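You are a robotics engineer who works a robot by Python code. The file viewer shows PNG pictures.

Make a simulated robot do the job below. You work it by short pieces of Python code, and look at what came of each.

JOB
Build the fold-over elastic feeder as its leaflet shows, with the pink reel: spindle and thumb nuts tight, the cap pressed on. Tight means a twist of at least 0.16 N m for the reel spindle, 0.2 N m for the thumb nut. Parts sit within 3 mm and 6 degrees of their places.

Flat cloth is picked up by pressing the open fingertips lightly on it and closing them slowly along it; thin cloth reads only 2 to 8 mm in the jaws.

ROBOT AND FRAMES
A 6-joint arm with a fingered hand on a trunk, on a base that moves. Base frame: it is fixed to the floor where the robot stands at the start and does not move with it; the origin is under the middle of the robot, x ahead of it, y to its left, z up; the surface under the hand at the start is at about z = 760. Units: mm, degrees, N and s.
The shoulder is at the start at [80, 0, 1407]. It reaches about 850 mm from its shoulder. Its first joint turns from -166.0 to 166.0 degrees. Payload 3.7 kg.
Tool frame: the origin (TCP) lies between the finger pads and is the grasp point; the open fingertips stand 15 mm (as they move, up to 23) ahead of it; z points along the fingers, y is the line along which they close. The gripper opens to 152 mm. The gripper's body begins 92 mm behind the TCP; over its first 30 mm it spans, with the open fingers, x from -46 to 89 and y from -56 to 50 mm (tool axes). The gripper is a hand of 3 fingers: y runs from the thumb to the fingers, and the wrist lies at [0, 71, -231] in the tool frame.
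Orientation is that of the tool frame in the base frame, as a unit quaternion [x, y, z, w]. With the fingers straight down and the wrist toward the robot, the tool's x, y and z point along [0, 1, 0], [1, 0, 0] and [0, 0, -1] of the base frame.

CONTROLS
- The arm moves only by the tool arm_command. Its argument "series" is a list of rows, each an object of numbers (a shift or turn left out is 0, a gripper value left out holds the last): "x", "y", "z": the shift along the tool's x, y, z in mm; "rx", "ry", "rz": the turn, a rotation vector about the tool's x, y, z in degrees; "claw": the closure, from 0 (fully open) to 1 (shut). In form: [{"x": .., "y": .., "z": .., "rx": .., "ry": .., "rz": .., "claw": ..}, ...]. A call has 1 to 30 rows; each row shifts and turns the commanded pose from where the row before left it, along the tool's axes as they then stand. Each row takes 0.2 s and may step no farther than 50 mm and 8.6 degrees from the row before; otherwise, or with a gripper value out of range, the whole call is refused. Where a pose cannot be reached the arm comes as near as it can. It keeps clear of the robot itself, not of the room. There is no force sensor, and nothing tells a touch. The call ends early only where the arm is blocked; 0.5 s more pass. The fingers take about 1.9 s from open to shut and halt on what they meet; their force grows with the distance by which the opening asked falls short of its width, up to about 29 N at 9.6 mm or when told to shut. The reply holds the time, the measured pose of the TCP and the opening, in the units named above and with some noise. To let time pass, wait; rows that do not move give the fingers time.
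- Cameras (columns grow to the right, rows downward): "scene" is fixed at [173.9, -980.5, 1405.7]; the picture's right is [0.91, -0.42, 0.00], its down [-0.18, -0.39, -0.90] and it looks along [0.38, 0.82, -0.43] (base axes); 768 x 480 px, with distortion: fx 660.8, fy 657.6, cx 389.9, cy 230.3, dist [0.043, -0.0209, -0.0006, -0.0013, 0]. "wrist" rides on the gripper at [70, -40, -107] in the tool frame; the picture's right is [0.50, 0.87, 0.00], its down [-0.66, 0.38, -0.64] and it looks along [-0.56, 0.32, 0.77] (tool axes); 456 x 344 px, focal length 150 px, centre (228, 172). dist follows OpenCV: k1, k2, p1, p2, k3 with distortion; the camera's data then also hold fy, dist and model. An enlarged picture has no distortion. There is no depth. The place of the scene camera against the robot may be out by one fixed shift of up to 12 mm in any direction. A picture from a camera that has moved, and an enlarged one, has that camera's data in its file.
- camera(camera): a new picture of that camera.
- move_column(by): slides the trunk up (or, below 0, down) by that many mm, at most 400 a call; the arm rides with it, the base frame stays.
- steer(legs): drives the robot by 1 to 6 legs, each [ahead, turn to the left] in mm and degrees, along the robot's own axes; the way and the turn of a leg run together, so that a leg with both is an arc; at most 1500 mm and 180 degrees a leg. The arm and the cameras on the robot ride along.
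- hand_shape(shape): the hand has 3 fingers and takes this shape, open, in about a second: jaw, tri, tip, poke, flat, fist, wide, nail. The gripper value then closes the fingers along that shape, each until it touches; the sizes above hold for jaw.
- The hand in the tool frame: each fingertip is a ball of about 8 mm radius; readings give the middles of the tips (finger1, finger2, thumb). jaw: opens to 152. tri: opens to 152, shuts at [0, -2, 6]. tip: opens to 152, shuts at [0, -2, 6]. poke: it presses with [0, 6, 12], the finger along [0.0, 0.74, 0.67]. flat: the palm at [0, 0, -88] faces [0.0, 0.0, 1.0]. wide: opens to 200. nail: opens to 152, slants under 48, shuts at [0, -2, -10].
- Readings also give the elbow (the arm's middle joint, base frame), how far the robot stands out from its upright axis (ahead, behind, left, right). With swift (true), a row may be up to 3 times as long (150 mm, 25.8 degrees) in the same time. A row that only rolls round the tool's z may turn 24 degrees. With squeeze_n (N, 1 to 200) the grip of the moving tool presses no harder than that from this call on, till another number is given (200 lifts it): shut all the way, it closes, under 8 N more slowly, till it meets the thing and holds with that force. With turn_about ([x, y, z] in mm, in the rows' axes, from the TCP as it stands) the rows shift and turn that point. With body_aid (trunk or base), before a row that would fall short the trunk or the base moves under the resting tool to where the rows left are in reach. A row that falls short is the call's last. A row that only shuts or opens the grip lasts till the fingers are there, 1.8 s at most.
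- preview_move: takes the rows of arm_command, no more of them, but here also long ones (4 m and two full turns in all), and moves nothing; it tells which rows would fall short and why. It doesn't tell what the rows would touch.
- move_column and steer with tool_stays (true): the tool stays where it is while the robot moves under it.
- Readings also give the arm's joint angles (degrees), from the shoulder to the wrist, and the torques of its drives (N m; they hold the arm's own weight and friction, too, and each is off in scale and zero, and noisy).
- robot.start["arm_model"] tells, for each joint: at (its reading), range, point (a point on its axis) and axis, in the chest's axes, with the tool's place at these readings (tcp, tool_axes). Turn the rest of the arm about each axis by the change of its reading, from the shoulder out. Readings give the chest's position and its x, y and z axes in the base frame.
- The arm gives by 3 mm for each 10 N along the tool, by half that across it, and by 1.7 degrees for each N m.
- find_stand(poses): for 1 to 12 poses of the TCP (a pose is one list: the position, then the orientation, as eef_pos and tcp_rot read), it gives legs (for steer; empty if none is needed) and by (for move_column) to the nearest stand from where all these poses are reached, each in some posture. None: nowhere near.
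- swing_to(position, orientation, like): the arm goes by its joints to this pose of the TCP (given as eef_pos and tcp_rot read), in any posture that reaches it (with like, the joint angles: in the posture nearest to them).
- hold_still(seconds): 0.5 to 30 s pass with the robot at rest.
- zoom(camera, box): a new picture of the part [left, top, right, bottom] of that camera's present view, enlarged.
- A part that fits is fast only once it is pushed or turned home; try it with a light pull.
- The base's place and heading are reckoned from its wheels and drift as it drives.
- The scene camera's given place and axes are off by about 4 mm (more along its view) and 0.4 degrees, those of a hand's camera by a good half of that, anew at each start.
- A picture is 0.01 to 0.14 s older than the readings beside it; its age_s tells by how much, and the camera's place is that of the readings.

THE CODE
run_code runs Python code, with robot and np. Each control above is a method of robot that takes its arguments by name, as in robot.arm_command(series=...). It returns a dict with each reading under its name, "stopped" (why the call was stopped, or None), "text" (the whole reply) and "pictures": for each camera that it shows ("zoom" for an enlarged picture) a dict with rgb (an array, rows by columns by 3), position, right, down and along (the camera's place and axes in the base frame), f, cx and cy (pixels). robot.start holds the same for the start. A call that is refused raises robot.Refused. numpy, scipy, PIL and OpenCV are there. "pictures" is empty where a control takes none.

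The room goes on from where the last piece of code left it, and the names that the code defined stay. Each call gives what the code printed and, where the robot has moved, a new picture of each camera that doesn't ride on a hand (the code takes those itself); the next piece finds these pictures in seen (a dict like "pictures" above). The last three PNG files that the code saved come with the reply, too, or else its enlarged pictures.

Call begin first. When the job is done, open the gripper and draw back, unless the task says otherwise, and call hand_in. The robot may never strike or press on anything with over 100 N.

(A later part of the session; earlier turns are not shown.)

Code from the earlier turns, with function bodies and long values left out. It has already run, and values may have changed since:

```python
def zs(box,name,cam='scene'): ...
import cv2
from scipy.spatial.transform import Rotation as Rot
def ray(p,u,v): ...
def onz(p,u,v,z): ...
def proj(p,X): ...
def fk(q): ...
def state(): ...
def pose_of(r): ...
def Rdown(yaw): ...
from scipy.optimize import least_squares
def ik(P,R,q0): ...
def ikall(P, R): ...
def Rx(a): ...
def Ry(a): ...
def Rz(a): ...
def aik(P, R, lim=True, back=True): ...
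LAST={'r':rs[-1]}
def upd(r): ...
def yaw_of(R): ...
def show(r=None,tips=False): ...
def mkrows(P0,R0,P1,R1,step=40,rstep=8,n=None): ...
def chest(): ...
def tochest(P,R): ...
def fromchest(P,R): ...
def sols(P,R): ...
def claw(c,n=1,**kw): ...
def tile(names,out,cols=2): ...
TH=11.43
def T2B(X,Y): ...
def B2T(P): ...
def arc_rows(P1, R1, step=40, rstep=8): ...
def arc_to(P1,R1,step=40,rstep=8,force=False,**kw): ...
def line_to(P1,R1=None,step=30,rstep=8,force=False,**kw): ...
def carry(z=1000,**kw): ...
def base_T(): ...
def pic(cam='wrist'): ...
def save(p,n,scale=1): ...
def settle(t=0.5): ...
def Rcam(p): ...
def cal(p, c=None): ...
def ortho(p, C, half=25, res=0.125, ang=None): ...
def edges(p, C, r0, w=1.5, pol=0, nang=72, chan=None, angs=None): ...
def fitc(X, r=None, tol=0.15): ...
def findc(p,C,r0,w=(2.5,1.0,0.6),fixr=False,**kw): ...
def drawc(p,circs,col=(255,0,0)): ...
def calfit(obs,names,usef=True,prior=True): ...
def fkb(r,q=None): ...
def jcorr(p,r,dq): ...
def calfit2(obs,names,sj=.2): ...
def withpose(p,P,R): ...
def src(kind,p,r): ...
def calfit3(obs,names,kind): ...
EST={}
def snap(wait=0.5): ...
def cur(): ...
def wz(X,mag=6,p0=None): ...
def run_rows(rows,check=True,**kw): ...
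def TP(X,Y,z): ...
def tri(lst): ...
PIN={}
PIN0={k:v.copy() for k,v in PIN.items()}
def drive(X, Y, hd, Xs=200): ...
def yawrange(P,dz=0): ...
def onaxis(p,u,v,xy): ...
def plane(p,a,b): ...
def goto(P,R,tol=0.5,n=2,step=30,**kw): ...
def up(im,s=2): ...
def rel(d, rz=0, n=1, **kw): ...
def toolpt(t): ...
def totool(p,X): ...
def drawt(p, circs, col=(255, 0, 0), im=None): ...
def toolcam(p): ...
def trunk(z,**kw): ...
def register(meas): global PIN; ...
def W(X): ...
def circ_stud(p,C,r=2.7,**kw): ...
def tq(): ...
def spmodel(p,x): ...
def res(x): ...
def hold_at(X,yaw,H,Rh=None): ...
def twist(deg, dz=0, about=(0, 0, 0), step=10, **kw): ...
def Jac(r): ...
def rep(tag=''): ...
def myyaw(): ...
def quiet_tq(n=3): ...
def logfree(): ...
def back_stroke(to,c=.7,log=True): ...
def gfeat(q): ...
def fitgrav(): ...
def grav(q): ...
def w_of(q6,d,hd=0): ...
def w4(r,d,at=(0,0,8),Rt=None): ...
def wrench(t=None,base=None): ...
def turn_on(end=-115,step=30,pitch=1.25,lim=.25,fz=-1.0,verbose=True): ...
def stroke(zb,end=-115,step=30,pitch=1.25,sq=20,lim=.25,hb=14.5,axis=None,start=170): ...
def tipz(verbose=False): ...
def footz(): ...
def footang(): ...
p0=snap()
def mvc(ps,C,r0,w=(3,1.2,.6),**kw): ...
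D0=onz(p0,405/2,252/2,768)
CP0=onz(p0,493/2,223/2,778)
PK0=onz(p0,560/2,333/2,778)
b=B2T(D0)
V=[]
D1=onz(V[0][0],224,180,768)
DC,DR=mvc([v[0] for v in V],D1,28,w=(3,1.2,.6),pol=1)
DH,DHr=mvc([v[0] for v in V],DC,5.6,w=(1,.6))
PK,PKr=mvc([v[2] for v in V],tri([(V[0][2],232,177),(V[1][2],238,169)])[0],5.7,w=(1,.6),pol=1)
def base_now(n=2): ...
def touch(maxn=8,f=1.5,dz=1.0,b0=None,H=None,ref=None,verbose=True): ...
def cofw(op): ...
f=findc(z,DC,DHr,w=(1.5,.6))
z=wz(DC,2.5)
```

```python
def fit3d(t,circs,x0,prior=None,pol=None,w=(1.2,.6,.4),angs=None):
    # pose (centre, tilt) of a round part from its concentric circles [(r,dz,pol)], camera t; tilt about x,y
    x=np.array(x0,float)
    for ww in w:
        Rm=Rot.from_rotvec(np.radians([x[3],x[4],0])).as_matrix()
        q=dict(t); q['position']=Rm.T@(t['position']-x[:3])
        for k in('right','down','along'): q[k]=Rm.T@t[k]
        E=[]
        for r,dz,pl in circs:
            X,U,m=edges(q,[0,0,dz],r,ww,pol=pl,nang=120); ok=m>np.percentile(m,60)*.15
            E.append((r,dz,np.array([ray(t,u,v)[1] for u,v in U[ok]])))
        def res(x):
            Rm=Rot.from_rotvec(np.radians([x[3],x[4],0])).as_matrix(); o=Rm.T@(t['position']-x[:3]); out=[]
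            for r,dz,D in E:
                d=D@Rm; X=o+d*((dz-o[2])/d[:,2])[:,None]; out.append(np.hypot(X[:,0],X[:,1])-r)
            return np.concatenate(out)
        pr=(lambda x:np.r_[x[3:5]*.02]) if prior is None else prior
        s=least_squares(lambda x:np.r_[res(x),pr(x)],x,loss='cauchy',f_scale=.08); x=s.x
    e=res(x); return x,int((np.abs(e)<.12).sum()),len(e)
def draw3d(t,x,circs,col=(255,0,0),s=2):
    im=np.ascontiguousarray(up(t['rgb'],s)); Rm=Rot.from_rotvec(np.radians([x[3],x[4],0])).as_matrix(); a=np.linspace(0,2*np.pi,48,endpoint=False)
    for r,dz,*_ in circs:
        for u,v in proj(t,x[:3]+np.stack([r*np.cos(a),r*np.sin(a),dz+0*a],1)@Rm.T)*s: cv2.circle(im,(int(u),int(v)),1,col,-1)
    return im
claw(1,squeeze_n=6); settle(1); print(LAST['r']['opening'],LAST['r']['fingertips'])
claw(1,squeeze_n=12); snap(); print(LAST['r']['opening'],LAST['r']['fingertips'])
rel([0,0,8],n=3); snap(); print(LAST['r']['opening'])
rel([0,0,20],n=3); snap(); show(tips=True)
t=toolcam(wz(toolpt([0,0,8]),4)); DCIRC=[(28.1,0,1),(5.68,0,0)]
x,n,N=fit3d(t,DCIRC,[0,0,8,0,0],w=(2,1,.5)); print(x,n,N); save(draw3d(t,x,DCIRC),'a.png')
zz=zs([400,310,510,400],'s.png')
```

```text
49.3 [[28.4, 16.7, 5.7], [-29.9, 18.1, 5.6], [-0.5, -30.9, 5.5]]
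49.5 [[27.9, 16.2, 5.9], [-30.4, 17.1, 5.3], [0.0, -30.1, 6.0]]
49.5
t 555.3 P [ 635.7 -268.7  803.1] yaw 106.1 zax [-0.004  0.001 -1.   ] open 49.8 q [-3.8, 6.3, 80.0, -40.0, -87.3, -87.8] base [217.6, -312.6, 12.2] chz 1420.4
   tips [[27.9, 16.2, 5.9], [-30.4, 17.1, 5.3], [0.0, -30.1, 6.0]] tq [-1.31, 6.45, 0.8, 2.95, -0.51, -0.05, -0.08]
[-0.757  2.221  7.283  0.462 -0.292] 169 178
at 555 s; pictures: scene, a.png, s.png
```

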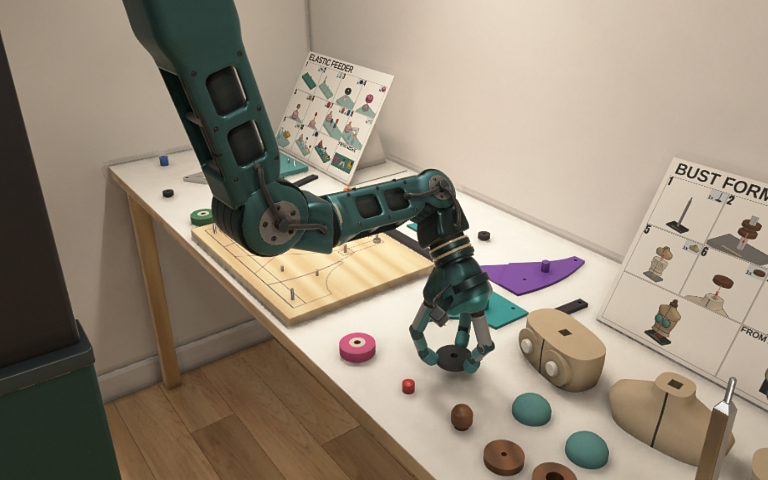

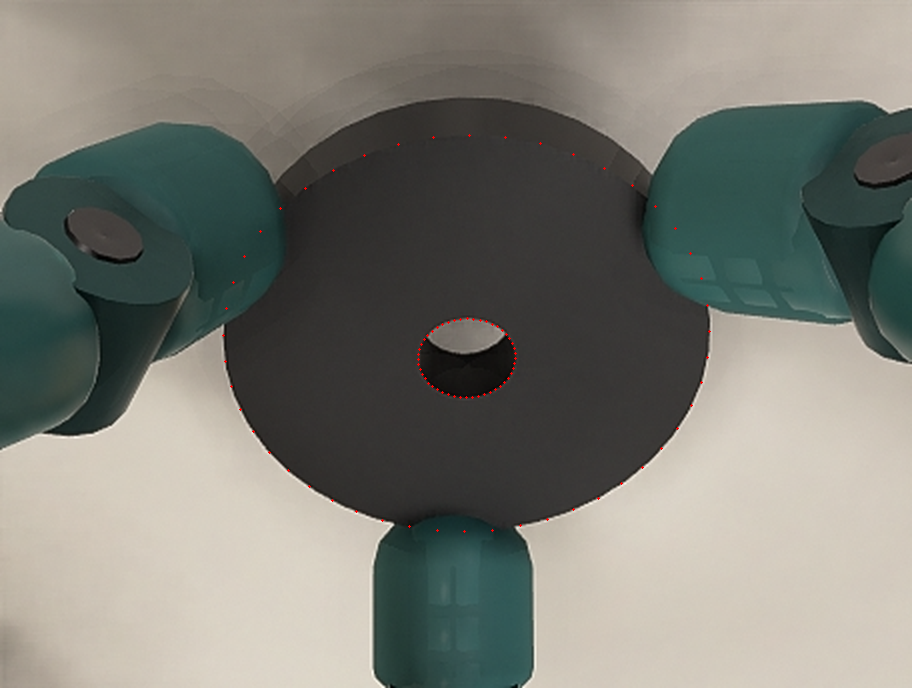

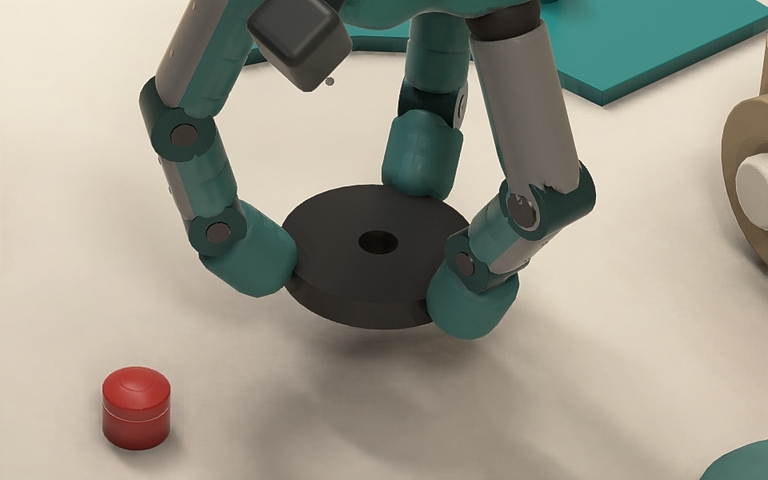

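```python
settle(5); snap(); t=toolcam(wz(toolpt([0,0,8]),4)); x2,n,N=fit3d(t,DCIRC,x); print(x2,n,N)
e1,e2=onz(p0,540.5/2,2/2,759.7),onz(p0,603/2,196/2,759.7); print(B2T(e1),B2T(e2))
T0=np.zeros(2)
def T2B(X,Y): return Rz(TH)[:2,:2]@np.array([X,Y],float)+T0
def B2T(P): return np.r_[Rz(TH)[:2,:2].T@(np.array(P[:2],float)-T0),P[2:]]
def anchor(th,Ptab,Pbase):
    global TH,T0
    TH=th; T0=np.array(Pbase[:2])-Rz(TH)[:2,:2]@np.array(Ptab[:2]); print('TH',TH,'T0',T0,'base',base_T())
def B2Td(d): return Rz(TH).T@d
d=e2-e1; th=np.degrees(np.arctan2(d[1],d[0]))-90; print(th)
n_=Rz(th)[:,0]; dist=(DC-e1)@n_; print('disc from edge',dist)
anchor(th,[380+dist,-389],DC)
LM={'pink':B2T(PK),'cap':B2T(np.array([556.7,-273.8,776])),'disc':B2T(DC)}; print(LM)
```

```text
[-0.806  2.137  7.404  0.541 -0.425] 174 179
[ 419.158 -470.053  759.7  ] [ 411.398 -352.381  759.7  ]
15.203310655536697
disc from edge 153.17351616439183
TH 15.203310655536697 T0 [ 16.824 -34.011] base [ 120.69  -321.491   -3.003]
{'pink': array([ 453.391, -248.169,  778.577]), 'cap': array([ 458.098, -372.976,  776.   ]), 'disc': array([ 533.174, -389.   ,  767.208])}
at 561 s; pictures: scene, 1156_zoom.png
```

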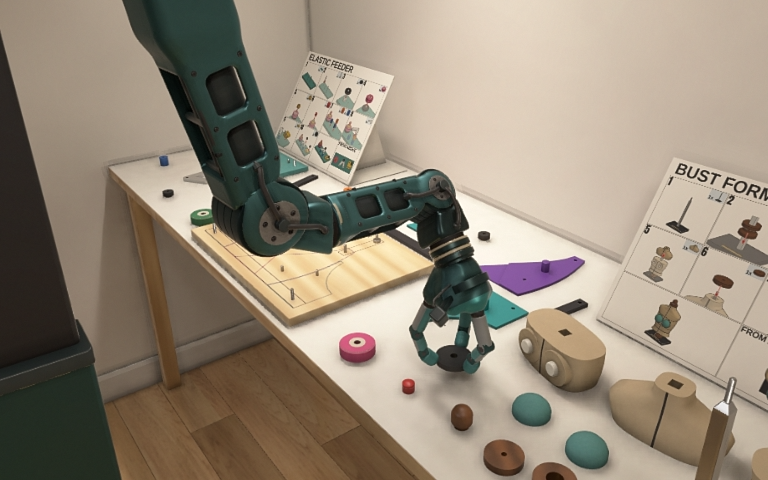

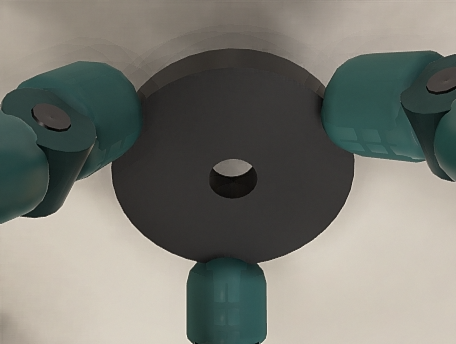

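```python
PINT={k:np.r_[Rz(11.43)[:2,:2].T@v[:2],v[2]] for k,v in PIN0.items()}
def pins():
    global PIN
    PIN={k:TP(*v) for k,v in PINT.items()}
def register(meas,rot=True):
    A=np.array([PINT[k][:2] for k in meas]);B=np.array([meas[k][:2] for k in meas]); th=TH
    if len(A)>1 and rot:
        a,b=A-A.mean(0),B-B.mean(0); th=np.degrees(np.arctan2((a[:,0]*b[:,1]-a[:,1]*b[:,0]).sum(),(a*b).sum()))
    anchor(th,A.mean(0),B.mean(0)); pins(); print('res',np.concatenate([(PIN[k]-meas[k])[:2] for k in meas]))
PINT['blue2']=np.r_[Rz(11.43)[:2,:2].T@[527.231,648.307],783.6]; PINT['V1']=np.r_[Rz(11.43)[:2,:2].T@[419.029,695.916],767.5]
rel([0,0,60],n=4); trunk(1465); carry(z=985,step=25,rstep=5)
drive(345,500,15,Xs=170); snap(); t=toolcam(wz(toolpt([0,0,8]),4)); x2,n,N=fit3d(t,DCIRC,x); print(x2,n,N)
pins()
arc_to(TP(690,630,900),TH+150,step=25,rstep=5); p0=snap()
zs_={n:wz(PIN[n],3) for n in ('blue2','V1','pinB','pinC','pinD','tip')}
tile([drawc(z,[(PIN[n],3)]) for n,z in zs_.items()],'a.png',3); save(up(p0['rgb']),'b.png')
```

```text
base [340.018 501.599  11.797]
[-1.278  1.896  7.8   -0.092  0.32 ] 152 171
at 585 s; pictures: scene, a.png, b.png
```

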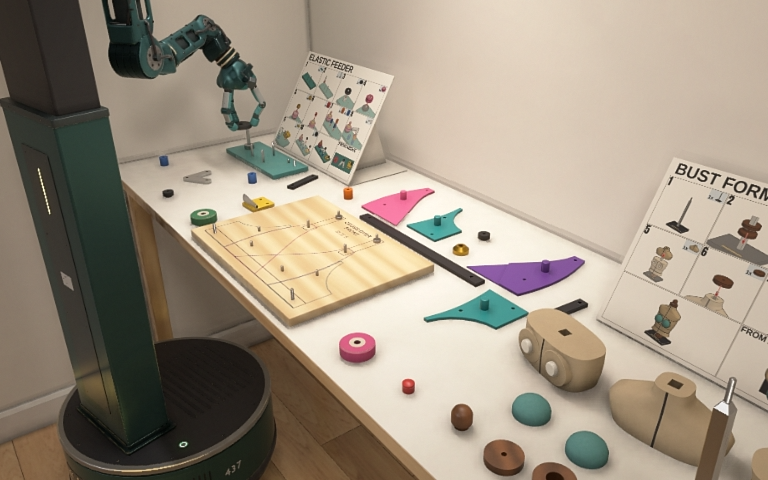

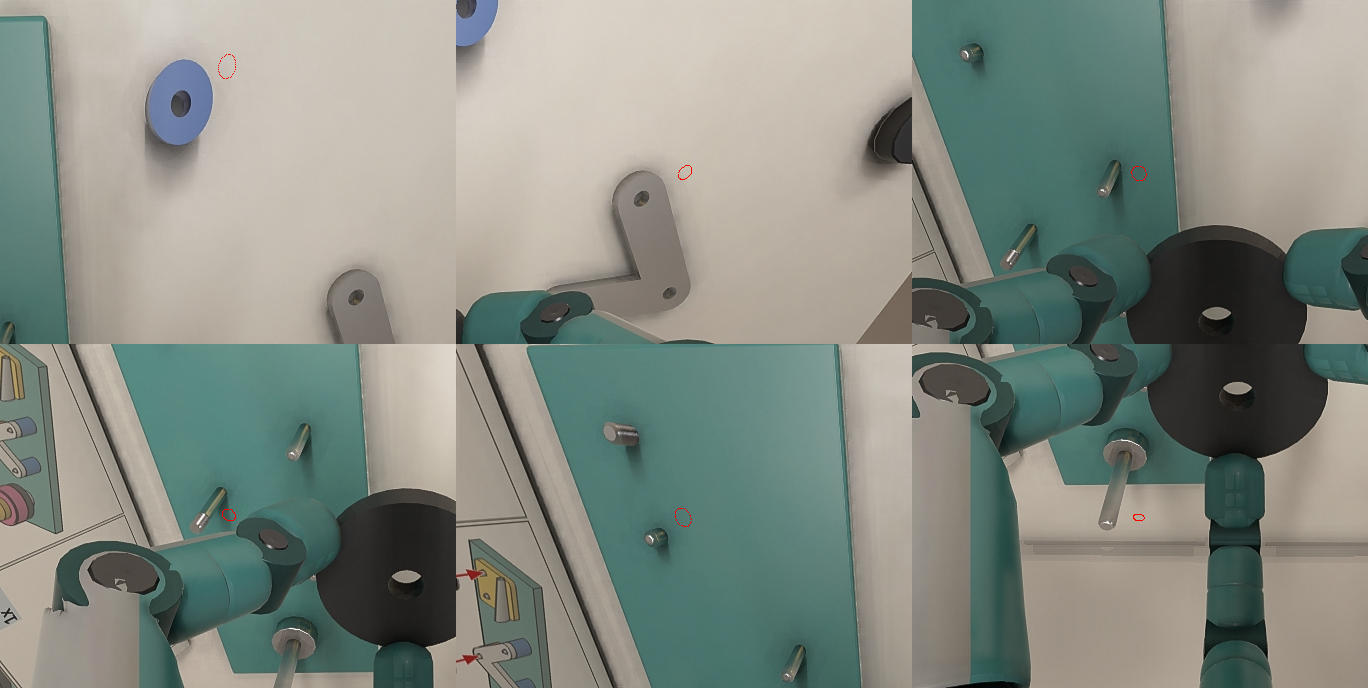

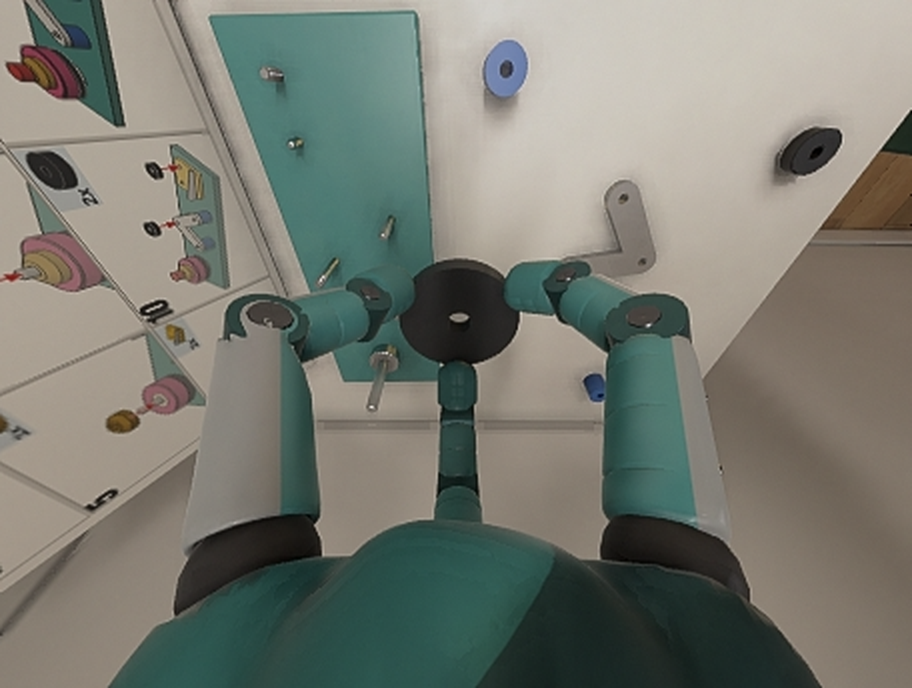

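```python
m={}
for n,uv,r in (('blue2',(181,103),3.63),('V1',(186,198),3.63)):
    C=onz(zs_[n],*uv,PINT[n][2]); f=findc(wz(C,6),C,r,w=(1.2,.6),pol=1,fixr=True); m[n]=f['C']; print(n,f['r'],f['n'])
m['tip']=onz(zs_['tip'],195,181,845.3)
register(m)
def find_tip(C=None,r=3.5):
    C=PIN['tip'] if C is None else C
    z=wz(C,6); f=findc(z,C,r,w=(1.5,.8,.5),fixr=True); print('  tip',f['C']-C,'r %.2f'%f['r'],f['n']); return f['C'],drawc(z,[(f['C'],f['r'])])
Ts=[];ims=[]
for d,yaw in (([0,25,900],150),([15,15,905],110),([0,0,918],150)):
    b=PINT['tip']; arc_to(TP(b[0]+d[0],b[1]+d[1],d[2]),TH+yaw,step=20,rstep=5); snap(); C,im=find_tip(); Ts.append(C); ims.append(im)
tile(ims,'a.png',3)
```

```text
blue2 3.65788186124479 72
V1 3.665131586973761 67
TH 14.0035660707889 T0 [ 14.628 -10.927] base [325.986 485.678  12.996]
res [-0.195 -0.368 -0.071 -0.295  0.266  0.663]
  tip [0.089 0.068 0.   ] r 3.52 42
  tip [ 0.076 -0.324  0.   ] r 3.55 40
  tip [-0.528 -0.534  0.   ] r 3.49 48
at 594 s; pictures: scene, a.png
```

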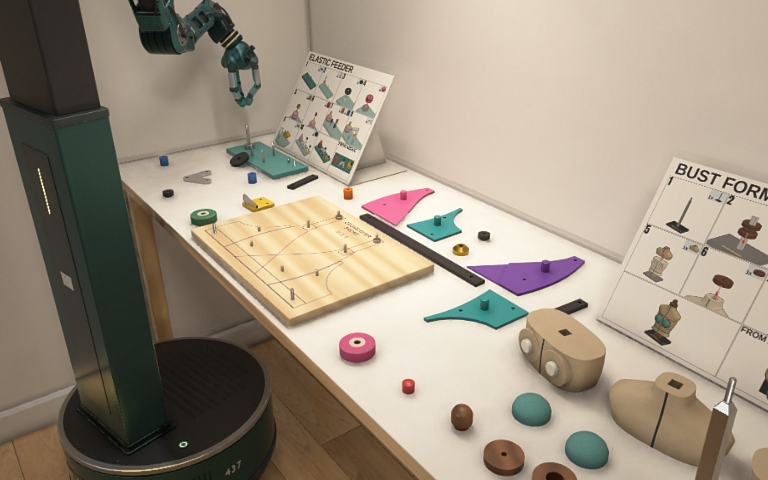

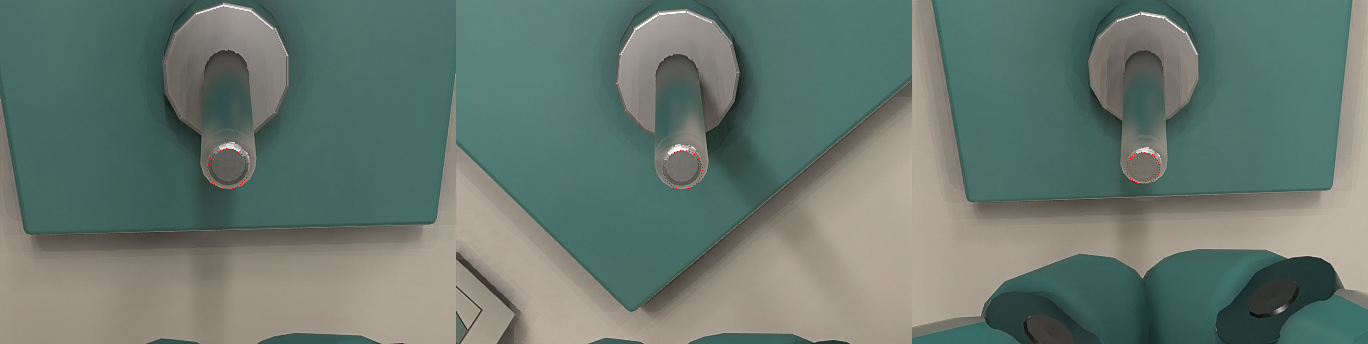

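```python
TIP=np.mean(Ts,0)
show(tips=True); claw(.35)
zz=zs([205,125,285,185],'s.png')
arc_to(TP(670,720,900),TH+130); pA=snap(); save(up(pA['rgb']),'a.png')
```

```text
t 593.7 P [554.5 893.4 918.7] yaw 163.6 zax [ 0.005 -0.004 -1.   ] open 0.0 q [-33.2, 16.1, 82.7, -39.0, -88.0, -105.9] base [213.4, 539.2, 27.0] chz 1460.9
   tips [[6.4, 2.9, 7.3], [-6.5, 2.7, 6.7], [-0.3, -7.2, 6.2]] tq [-1.43, 9.67, 0.75, 3.08, -0.49, 0.07, -0.03]
at 596 s; pictures: scene, s.png, a.png
```

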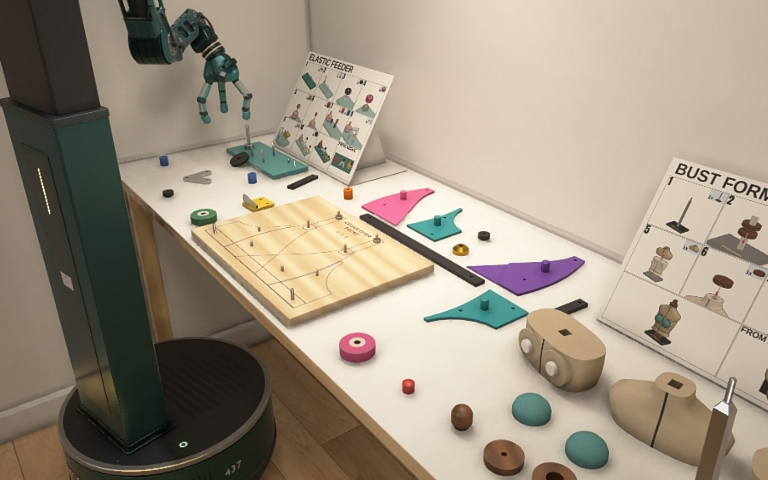

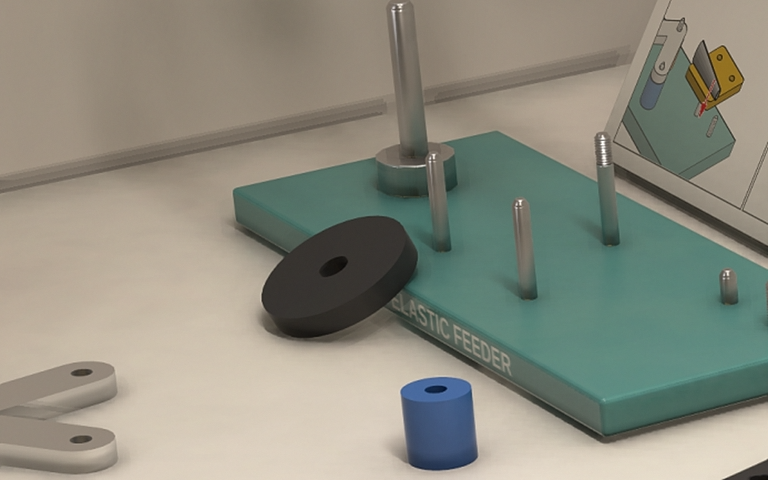

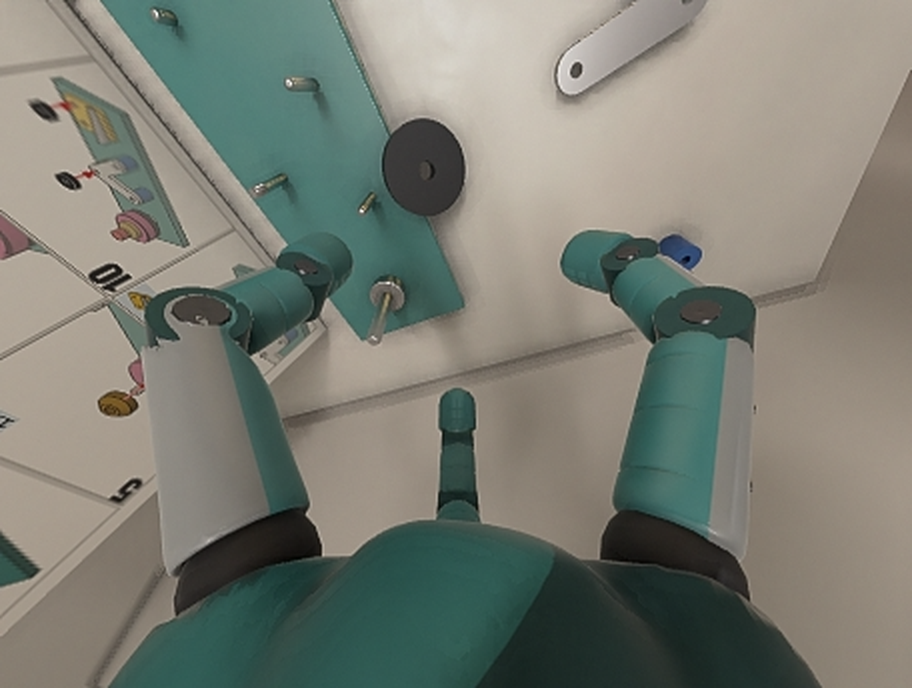

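```python
C=onz(pA,427/2,170/2,778); zA=wz(C,4); print(B2T(C))
def rough_pose(z,C,r,pol=1):
    # dark blob outline + hole start
    best=None
    for tilt in (18,22,26):
        ax=Rz(TH)@[0,-1,0]*tilt
        x,n,N=fit3d(z,DCIRC,np.r_[C,ax[:2]],w=(3,2,1,.5),prior=lambda x:[0])
        if best is None or n>best[1]: best=(x,n,N)
    return best
xA,n,N=rough_pose(zA,C,28.1); print(xA,n,N,B2T(xA[:3]))
arc_to(TP(660,690,880),TH+95); snap(); zB=wz(xA[:3],4)
xB,n,N=fit3d(zB,DCIRC,xA,w=(2,1,.5),prior=lambda x:[0]); print(xB,n,N,B2T(xB[:3]))
tile([draw3d(zA,xA,DCIRC),draw3d(zB,xB,DCIRC)],'a.png')
xd=(xA+xB)/2; nd=Rot.from_rotvec(np.radians([xd[3],xd[4],0])).apply([0,0,1]); print('normal T',B2Td(nd),np.degrees(np.arccos(nd[2])), PINT['pinA'])
```

```text
[674.875 674.726 778.   ]
[506.212 807.707 777.248   6.892 -23.702] 170 207 [675.07  675.35  777.248]
Traceback (most recent call last):
  File "code66", line 12, in <module>
    arc_to(TP(660,690,880),TH+95); snap(); zB=wz(xA[:3],4)
    ~~~~~~^^^^^^^^^^^^^^^^^^^^^^^
  File "code11", line 30, in arc_to
    if bad and not force: raise Exception(f'unreachable rows {bad} of {len(rows)}')
                          ^^^^^^^^^^^^^^^^^^^^^^^^^^^^^^^^^^^^^^^^^^^^^^^^^^^^^^^^^
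Exception: unreachable rows [4, 5] of 5
at 596 s; pictures: 1205_zoom.png
```

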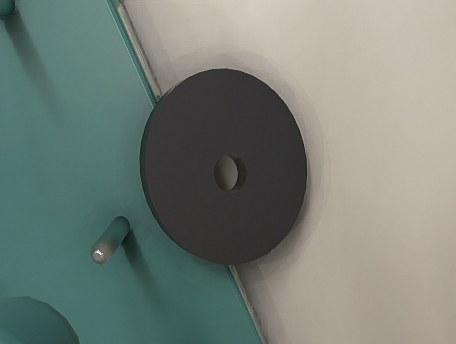

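```python
claw(cofw(84)); settle(.5); print(LAST['r']['fingertips'])
TB=np.array([0,-50.5,15.5])
hole=xA[:3].copy()
trunk(1420,tool_stays=True)
goto(*hold_at(hole+[0,0,30],135,TB),step=20)
z=wz(hole,3); x2,n,N=fit3d(z,DCIRC,xA,w=(2,1,.5),prior=lambda x:[0]); print(x2,n,N)
goto(*hold_at(hole+[0,0,5],135,TB),step=12)
hit,b0=touch(10,f=2,H=TB,ref=hole)
p0=EST['p']; save(up(p0['rgb']),'a.png'); zz=zs([205,125,285,185],'s.png')
```

```text
[[43.0, 25.2, 5.6], [-45.0, 24.8, 5.4], [0.6, -49.3, 6.5]]
goto err [ 0.218 -0.824  0.229] 0.61 deg
[506.576 807.018 778.325   6.648 -23.548] 168 218
goto err [ 0.51   0.721 -0.084] 0.29 deg
   down 0 [-0.584  1.235  4.584] [-0.063 -0.114 -1.969 -0.014]
   down 1 [-0.273  0.107  3.316] [-0.488 -0.083 -1.455  0.028]
   down 2 [-0.112  0.384  4.016] [ 0.29   0.597 -2.776  0.007]
at 608 s; pictures: scene, a.png, s.png
```

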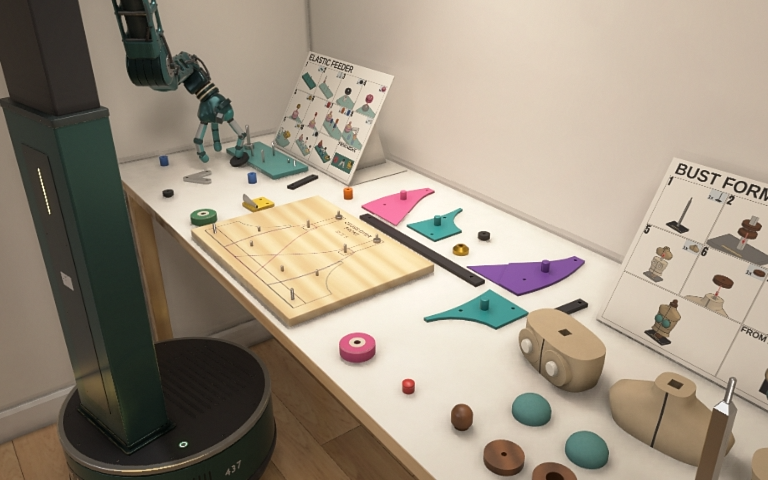

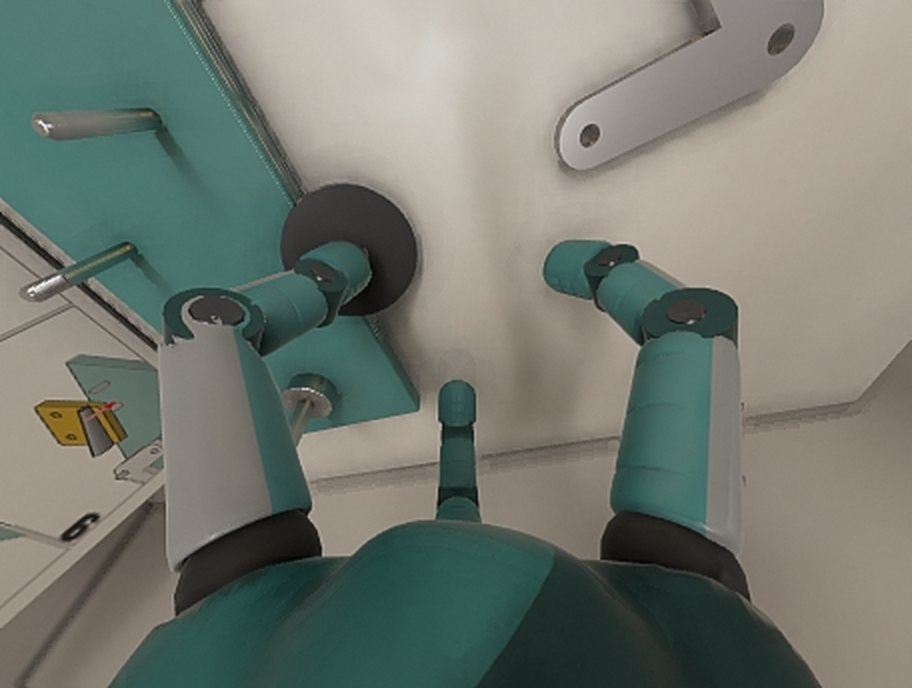

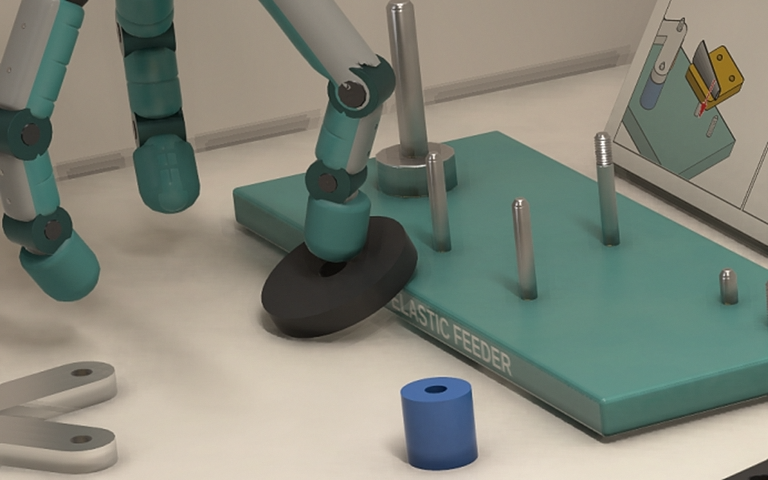

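```python
def TD(dx,dy,dz=0): return Rz(TH)@np.array([dx,dy,dz],float)
ims=[]
for i in range(9):
    w=wrench(tq()-b0); dz=-0.8-np.clip((w[2]+2.5)*.5,-1,1.5)
    if toolpt(TB)[2]+dz<765.5: dz=0
    rel(TD(-3,0,dz)); snap(); w=wrench(tq()-b0); print(i,B2T(toolpt(TB)),B2Td(w[:3]))
    if i%3==2: ims.append(robot.zoom(camera='scene',box=[205,125,285,185])['pictures']['zoom']['rgb'])
tile(ims,'a.png')
```

```text
0 [672.167 675.412 778.705] [-0.129 -0.341 -0.207]
1 [669.139 676.042 776.782] [-0.137 -0.419  0.057]
2 [666.249 676.288 776.217] [-0.529 -0.186 -0.783]
3 [662.97  676.231 775.256] [-0.973 -0.291 -2.356]
4 [660.214 676.09  774.744] [-0.996  0.202 -4.009]
5 [656.549 675.395 774.323] [-0.634  0.22  -4.997]
6 [653.62  674.064 773.599] [-0.903  0.363 -4.035]
7 [650.258 675.333 772.563] [-0.143 -0.311  0.203]
8 [648.003 675.673 770.322] [-0.131 -0.387 -0.132]
at 619 s; pictures: scene, a.png
```

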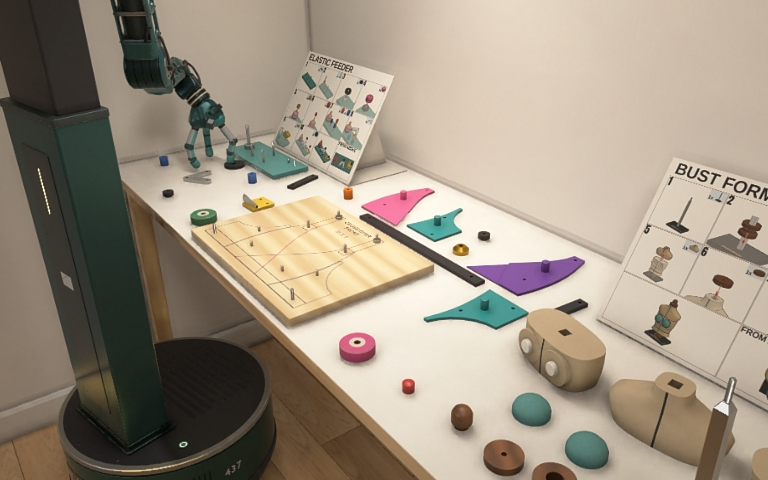

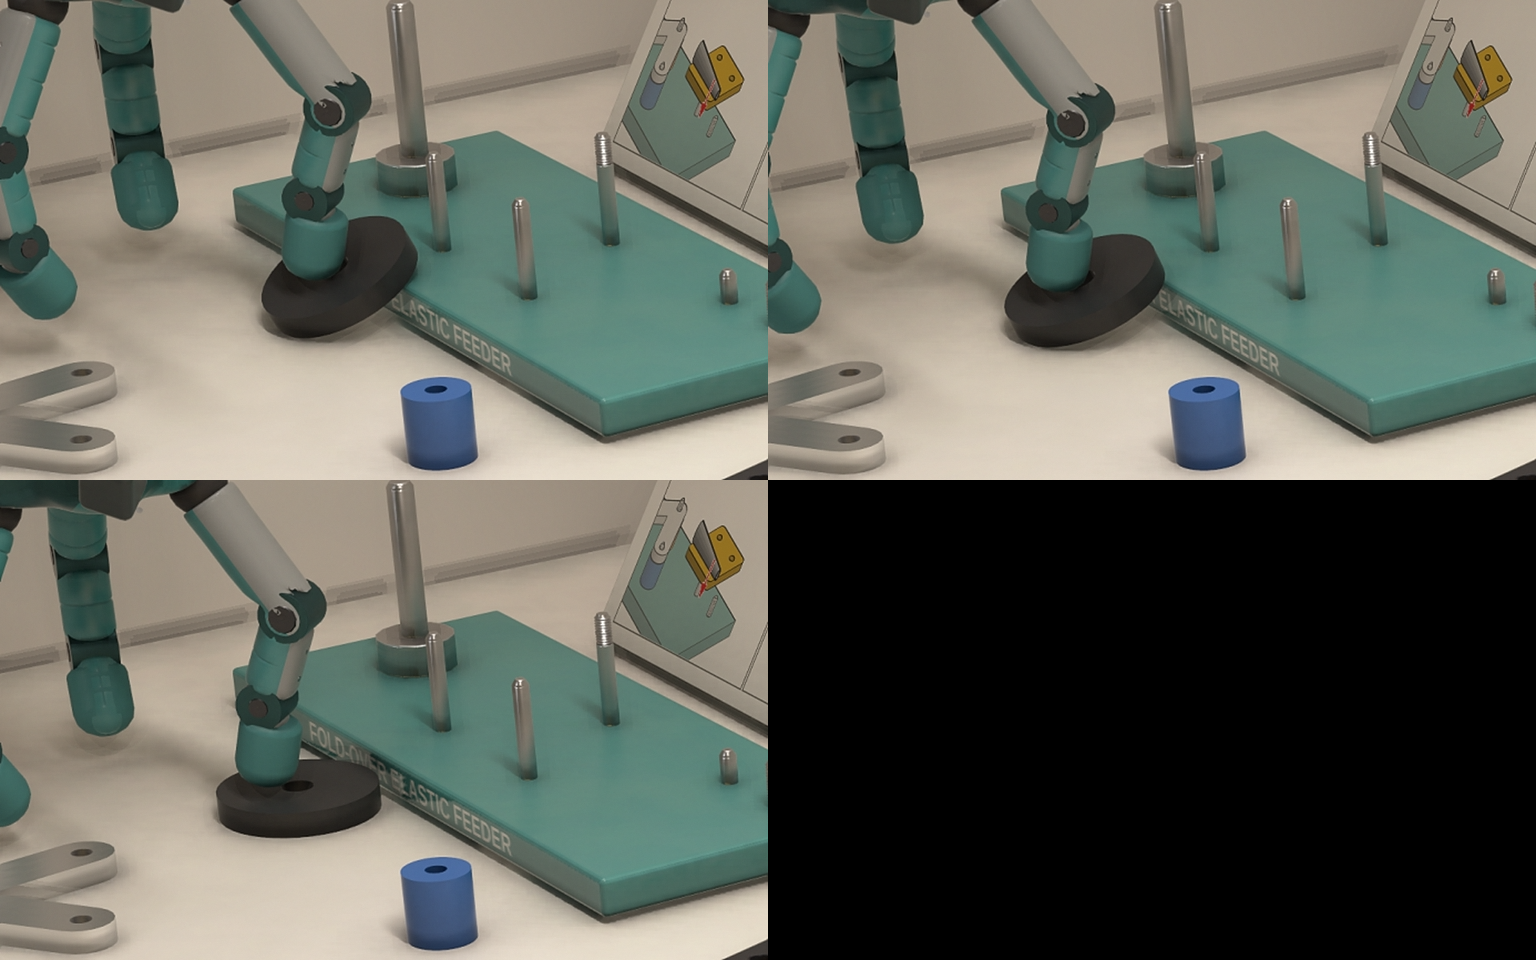

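```python
rel(TD(5,0,0)); hit,_=touch(6,f=2,b0=b0,H=TB)
for i in range(5):
    w=wrench(tq()-b0); dz=-np.clip((w[2]+2.5)*.4,-.7,.7)
    rel(TD(-4,1.5,dz)); snap(); w=wrench(tq()-b0); print(i,B2T(toolpt(TB)),B2Td(w[:3]))
rel([0,0,40],n=3); snap(); C=toolpt(TB); C[2]=767.5
arc_to(np.r_[C[:2],820],TH+130); snap()
z=wz(C,3); f=findc(z,C,28.1,w=(8,3,1,.5),pol=1); print(B2T(f['C']),f['r'],f['n']); DC=f['C']
save(up(drawc(z,[(DC,28.1),(DC,5.68)])),'a.png')
```

```text
down 0 [484.408 802.153 769.53 ] [-0.058 -0.442  0.037 -0.008]
   down 1 [484.994 802.965 768.482] [-0.126 -0.311  0.315 -0.025]
   down 2 [484.312 803.234 768.144] [ 0.141 -0.334 -1.172  0.   ]
   down 3 [484.758 803.231 767.811] [ 0.193  0.059 -3.348  0.019]
0 [649.116 677.646 767.165] [-1.273  0.238 -2.64 ]
1 [644.837 679.74  767.804] [-1.176  0.28  -3.001]
2 [641.571 680.695 768.502] [-1.029  0.486 -3.937]
3 [637.628 683.299 768.671] [-0.428 -0.531 -1.543]
4 [633.215 683.888 767.481] [-0.6   -0.017 -0.258]
[640.551 680.338 767.5  ] 28.410319346273425 25
at 632 s; pictures: scene, a.png
```

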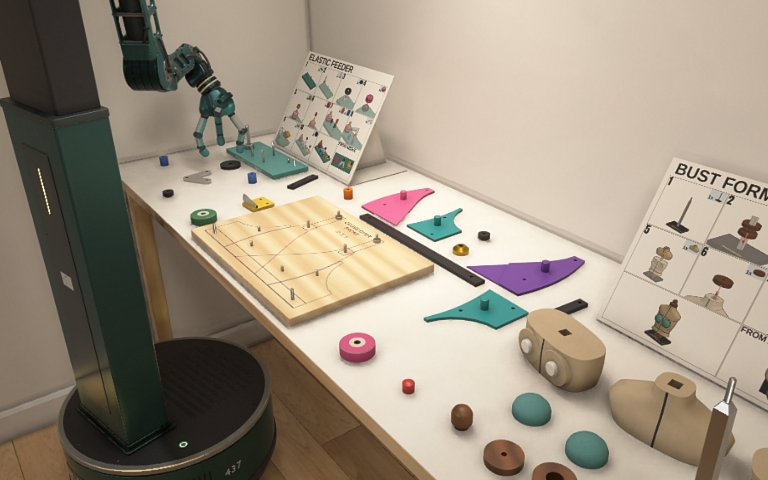

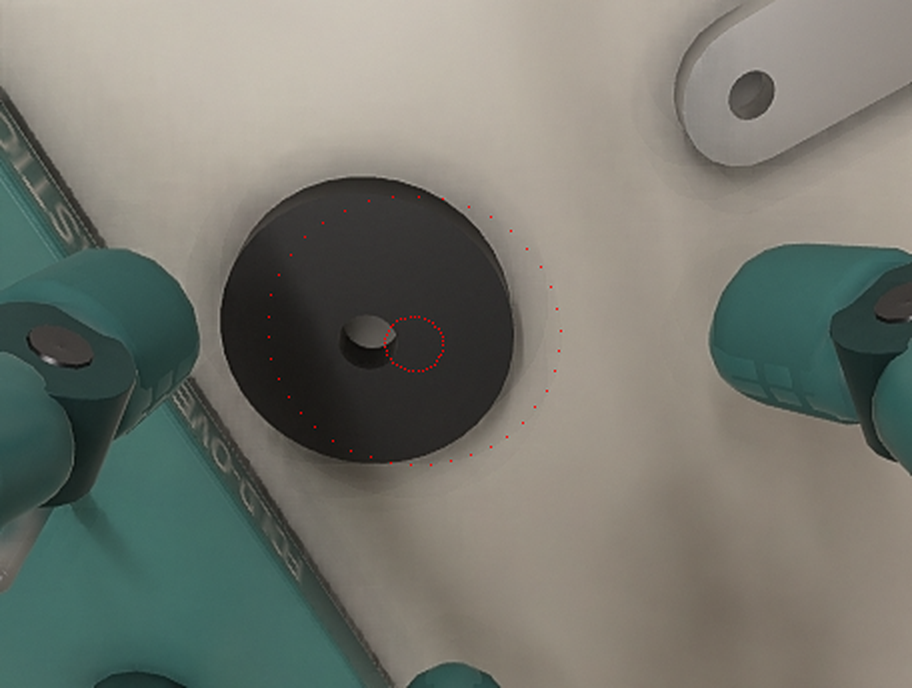

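```python
C=onz(z,369/2,341/2,767.5); f=findc(z,C,28.1,w=(2,1,.5),pol=1); print(B2T(f['C']),f['r'],f['n']); DC=f['C']
claw(cofw(66))
arc_to(TP(650,560,835),TH+120); snap(); z=wz(PIN['blue2'],6); f=findc(z,PIN['blue2'],3.63,w=(1.5,.6),pol=1,fixr=True); print(f['C']-PIN['blue2'],f['r'],f['n']); B2=(f['C']+PIN['blue2'])/2
rows,bad=arc_rows(np.r_[B2[:2],788],Rdown(TH+120)); print(bad,robot.preview_move(series=rows)['text'][:200])
arc_to(np.r_[DC[:2],825],TH+120); goto(np.r_[DC[:2],800],TH+120)
z=wz(DC,3); f=findc(z,DC,28.1,w=(2,1,.5),pol=1); print(f['C']-DC,f['r'],f['n']); DC=(DC+f['C'])/2
goto(np.r_[DC[:2],779],TH+120,step=10); hit,b0=touch(8,f=2.5)
z=wz(DC,2.2); save(up(drawc(z,[(DC,DR)])),'a.png')
```

```text
[648.812 676.92  767.5  ] 28.099761693317067 59
[0.655 0.1   0.   ] 3.65444088244452 72
[] every row is in reach
fingertips at the last pose, as now bent (base frame): [[473.0, 649.0, 781.0], [525.0, 699.0, 782.0], [542.0, 630.0, 782.0]]
goto err [-0.232 -0.722 -0.383] 0.15 deg
[0.322 0.071 0.   ] 28.184837718599688 64
goto err [ 0.484  0.119 -0.338] 0.31 deg
   down 0 [480.403 802.662 777.3  ] [ 0.002 -0.073 -0.081 -0.009]
   down 1 [480.951 803.454 776.265] [ 0.004 -0.006 -0.152 -0.003]
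   down 2 [481.066 802.601 775.661] [ 0.391  0.437 -1.341 -0.048]
   down 3 [480.71  802.911 775.143] [-0.307 -0.329 -1.592  0.011]
   down 4 [480.31  802.751 775.396] [ 0.643  0.431 -3.813 -0.056]
at 647 s; pictures: scene, a.png
```

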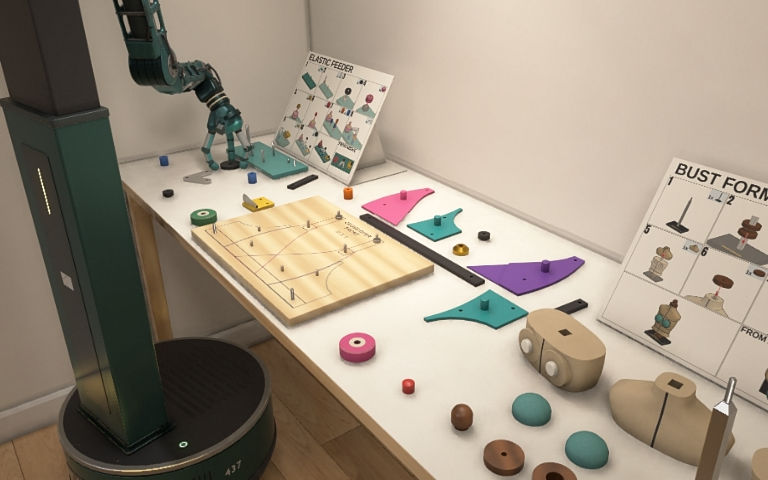

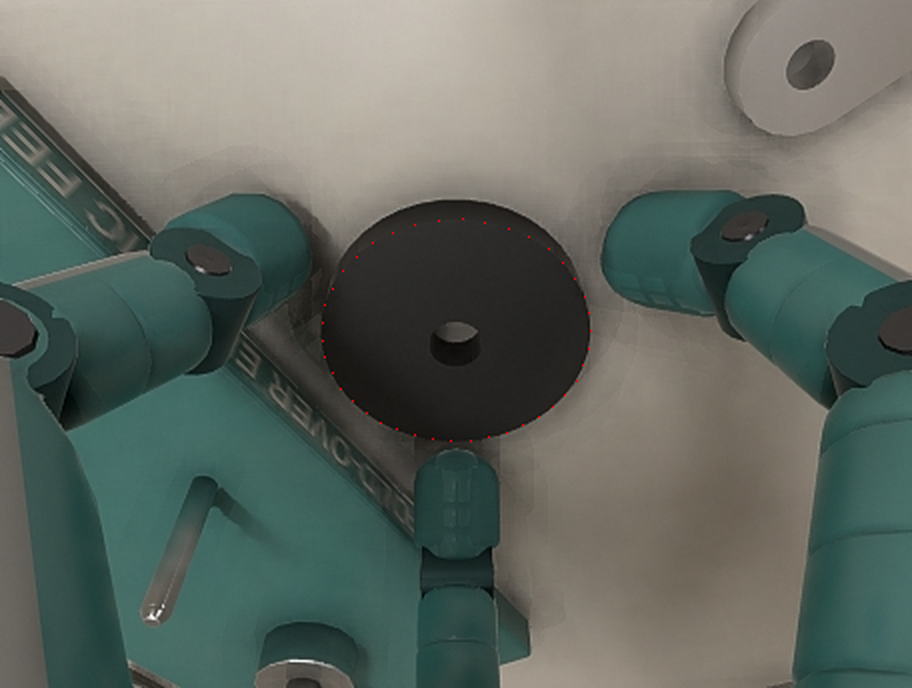

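```python
def inhand(circs,x0,mag=4,w=(2,1,.5),name=None,at=None,**kw):
    t=toolcam(wz(toolpt(x0[:3] if at is None else at),mag)); x,n,N=fit3d(t,circs,x0,w=w,**kw); print('  in hand',x,n,N,'op',LAST['r']['opening'])
    if name: save(draw3d(t,x,circs),name)
    return x
claw(1,squeeze_n=5); settle(.5); print(LAST['r']['opening'])
rel([0,0,7],n=2); snap(0); x=inhand(DCIRC,[0,1,7.5,0,0])
assert LAST['r']['opening']>46 and x[2]<8.6
Hd=np.r_[x[:2],0]
P,R=hold_at(np.r_[B2[:2],803.5],120,Hd)
P0,R0=cur(); M1=TP(645,592,P0[2]); M2=TP(645,585,803.5)
rows=mkrows(P0,R0,M1,R,step=16)+mkrows(M1,R,M2,R,step=8)+mkrows(M2,R,P,R,step=14)
run_rows(rows,check=False); snap(0); print(cur()[0]-P,LAST['r']['opening'])
assert LAST['r']['opening']>44
line_to(np.r_[P[:2],798.3],R,step=3); snap(0); show()
claw(cofw(68),squeeze_n=5); snap(); x=inhand(DCIRC,[0,0,7.5,0,0],name='a.png'); print(toolpt(x[:3])-B2)
zz=zs([215,135,295,195],'s.png')
```

```text
51.4
  in hand [0.017 2.381 7.091 0.448 0.488] 170 211 op 51.3
[ 0.035 -0.185 -0.676] 50.0
t 653.3 P [517.  658.9 799.2] yaw 133.5 zax [-0.007 -0.003 -1.   ] open 50.0 q [-10.5, -11.4, 97.7, -40.0, -83.5, -92.7] base [213.4, 539.2, 27.0] chz 1422.6
  in hand [ 0.12   2.155  5.94   0.103 -0.448] 237 240 op 67.9
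[0.39  0.748 8.1  ]
at 655 s; pictures: scene, a.png, s.png
```

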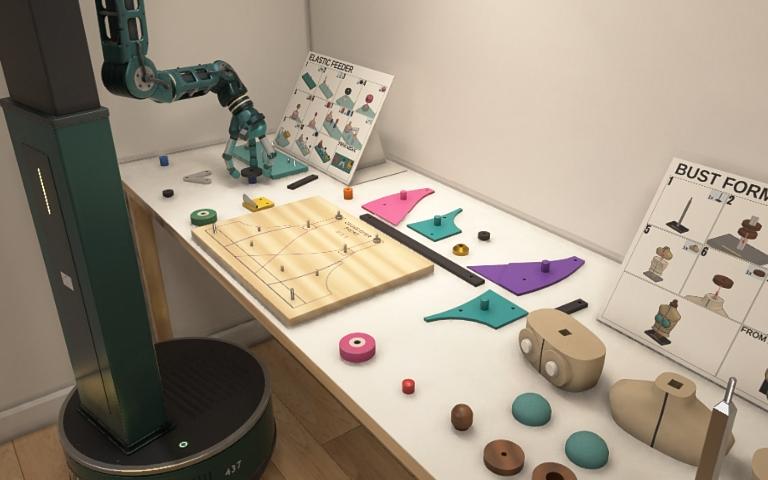

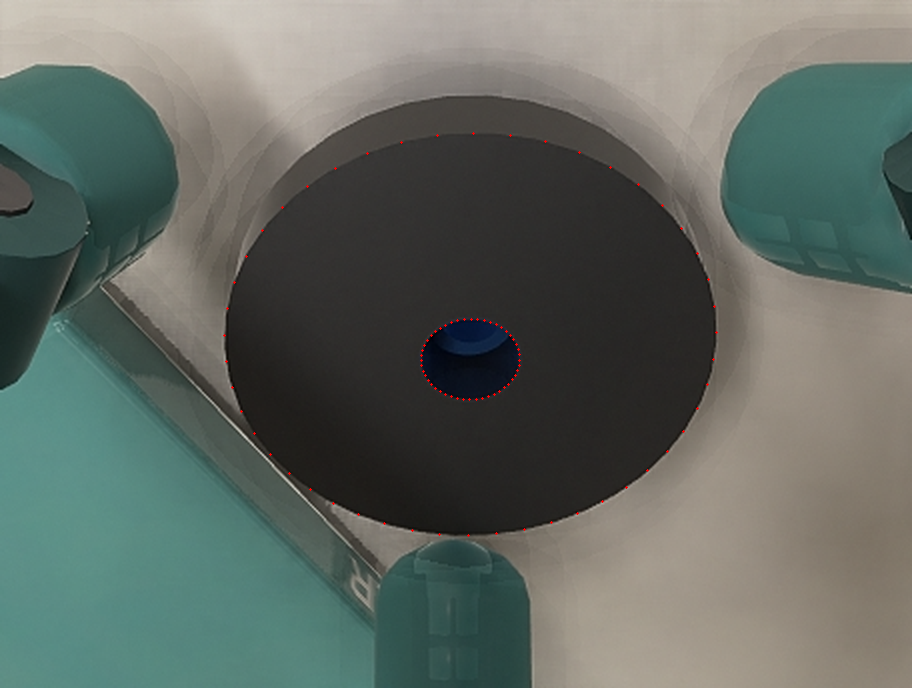

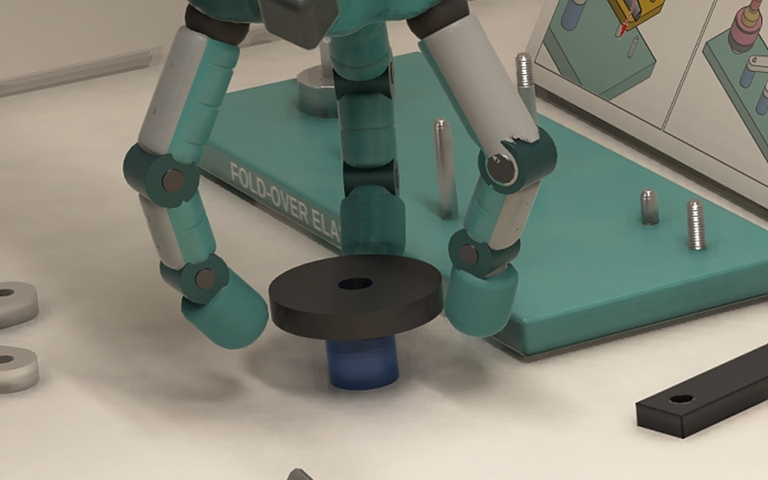

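```python
R=cur()[1]; rel(R.apply([0.3,1.2,5.3]),n=2); snap(); x=inhand(DCIRC,[0,1,.5,0,0])
claw(1,squeeze_n=5); settle(.5); claw(1,squeeze_n=10); snap(); x=inhand(DCIRC,x)
rel([0,0,5],n=2); snap(); x=inhand(DCIRC,x)
settle(10); snap(); x=inhand(DCIRC,x,name='a.png'); show(tips=True)
zz=zs([215,135,295,195],'s.png')
```

```text
in hand [-0.599  0.813  1.74   0.127 -0.46 ] 236 240 op 67.9
  in hand [-0.055  0.528  1.521  0.228 -0.51 ] 209 224 op 49.0
  in hand [-0.073  0.541  1.578  0.213 -0.523] 210 224 op 49.0
  in hand [-0.285  0.386  1.266 -0.431 -0.558] 213 224 op 50.0
t 670.9 P [514.6 658.4 797.7] yaw 133.4 zax [-0.007 -0.005 -1.   ] open 50.0 q [-10.7, -11.5, 97.7, -40.0, -83.5, -92.3] base [213.4, 539.2, 27.0] chz 1422.5
   tips [[27.4, 16.2, 5.9], [-29.4, 17.6, 6.2], [0.6, -31.7, 5.9]] tq [-1.27, 2.06, 0.78, 2.99, -0.49, -0.01, -0.08]
at 671 s; pictures: scene, a.png, s.png
```

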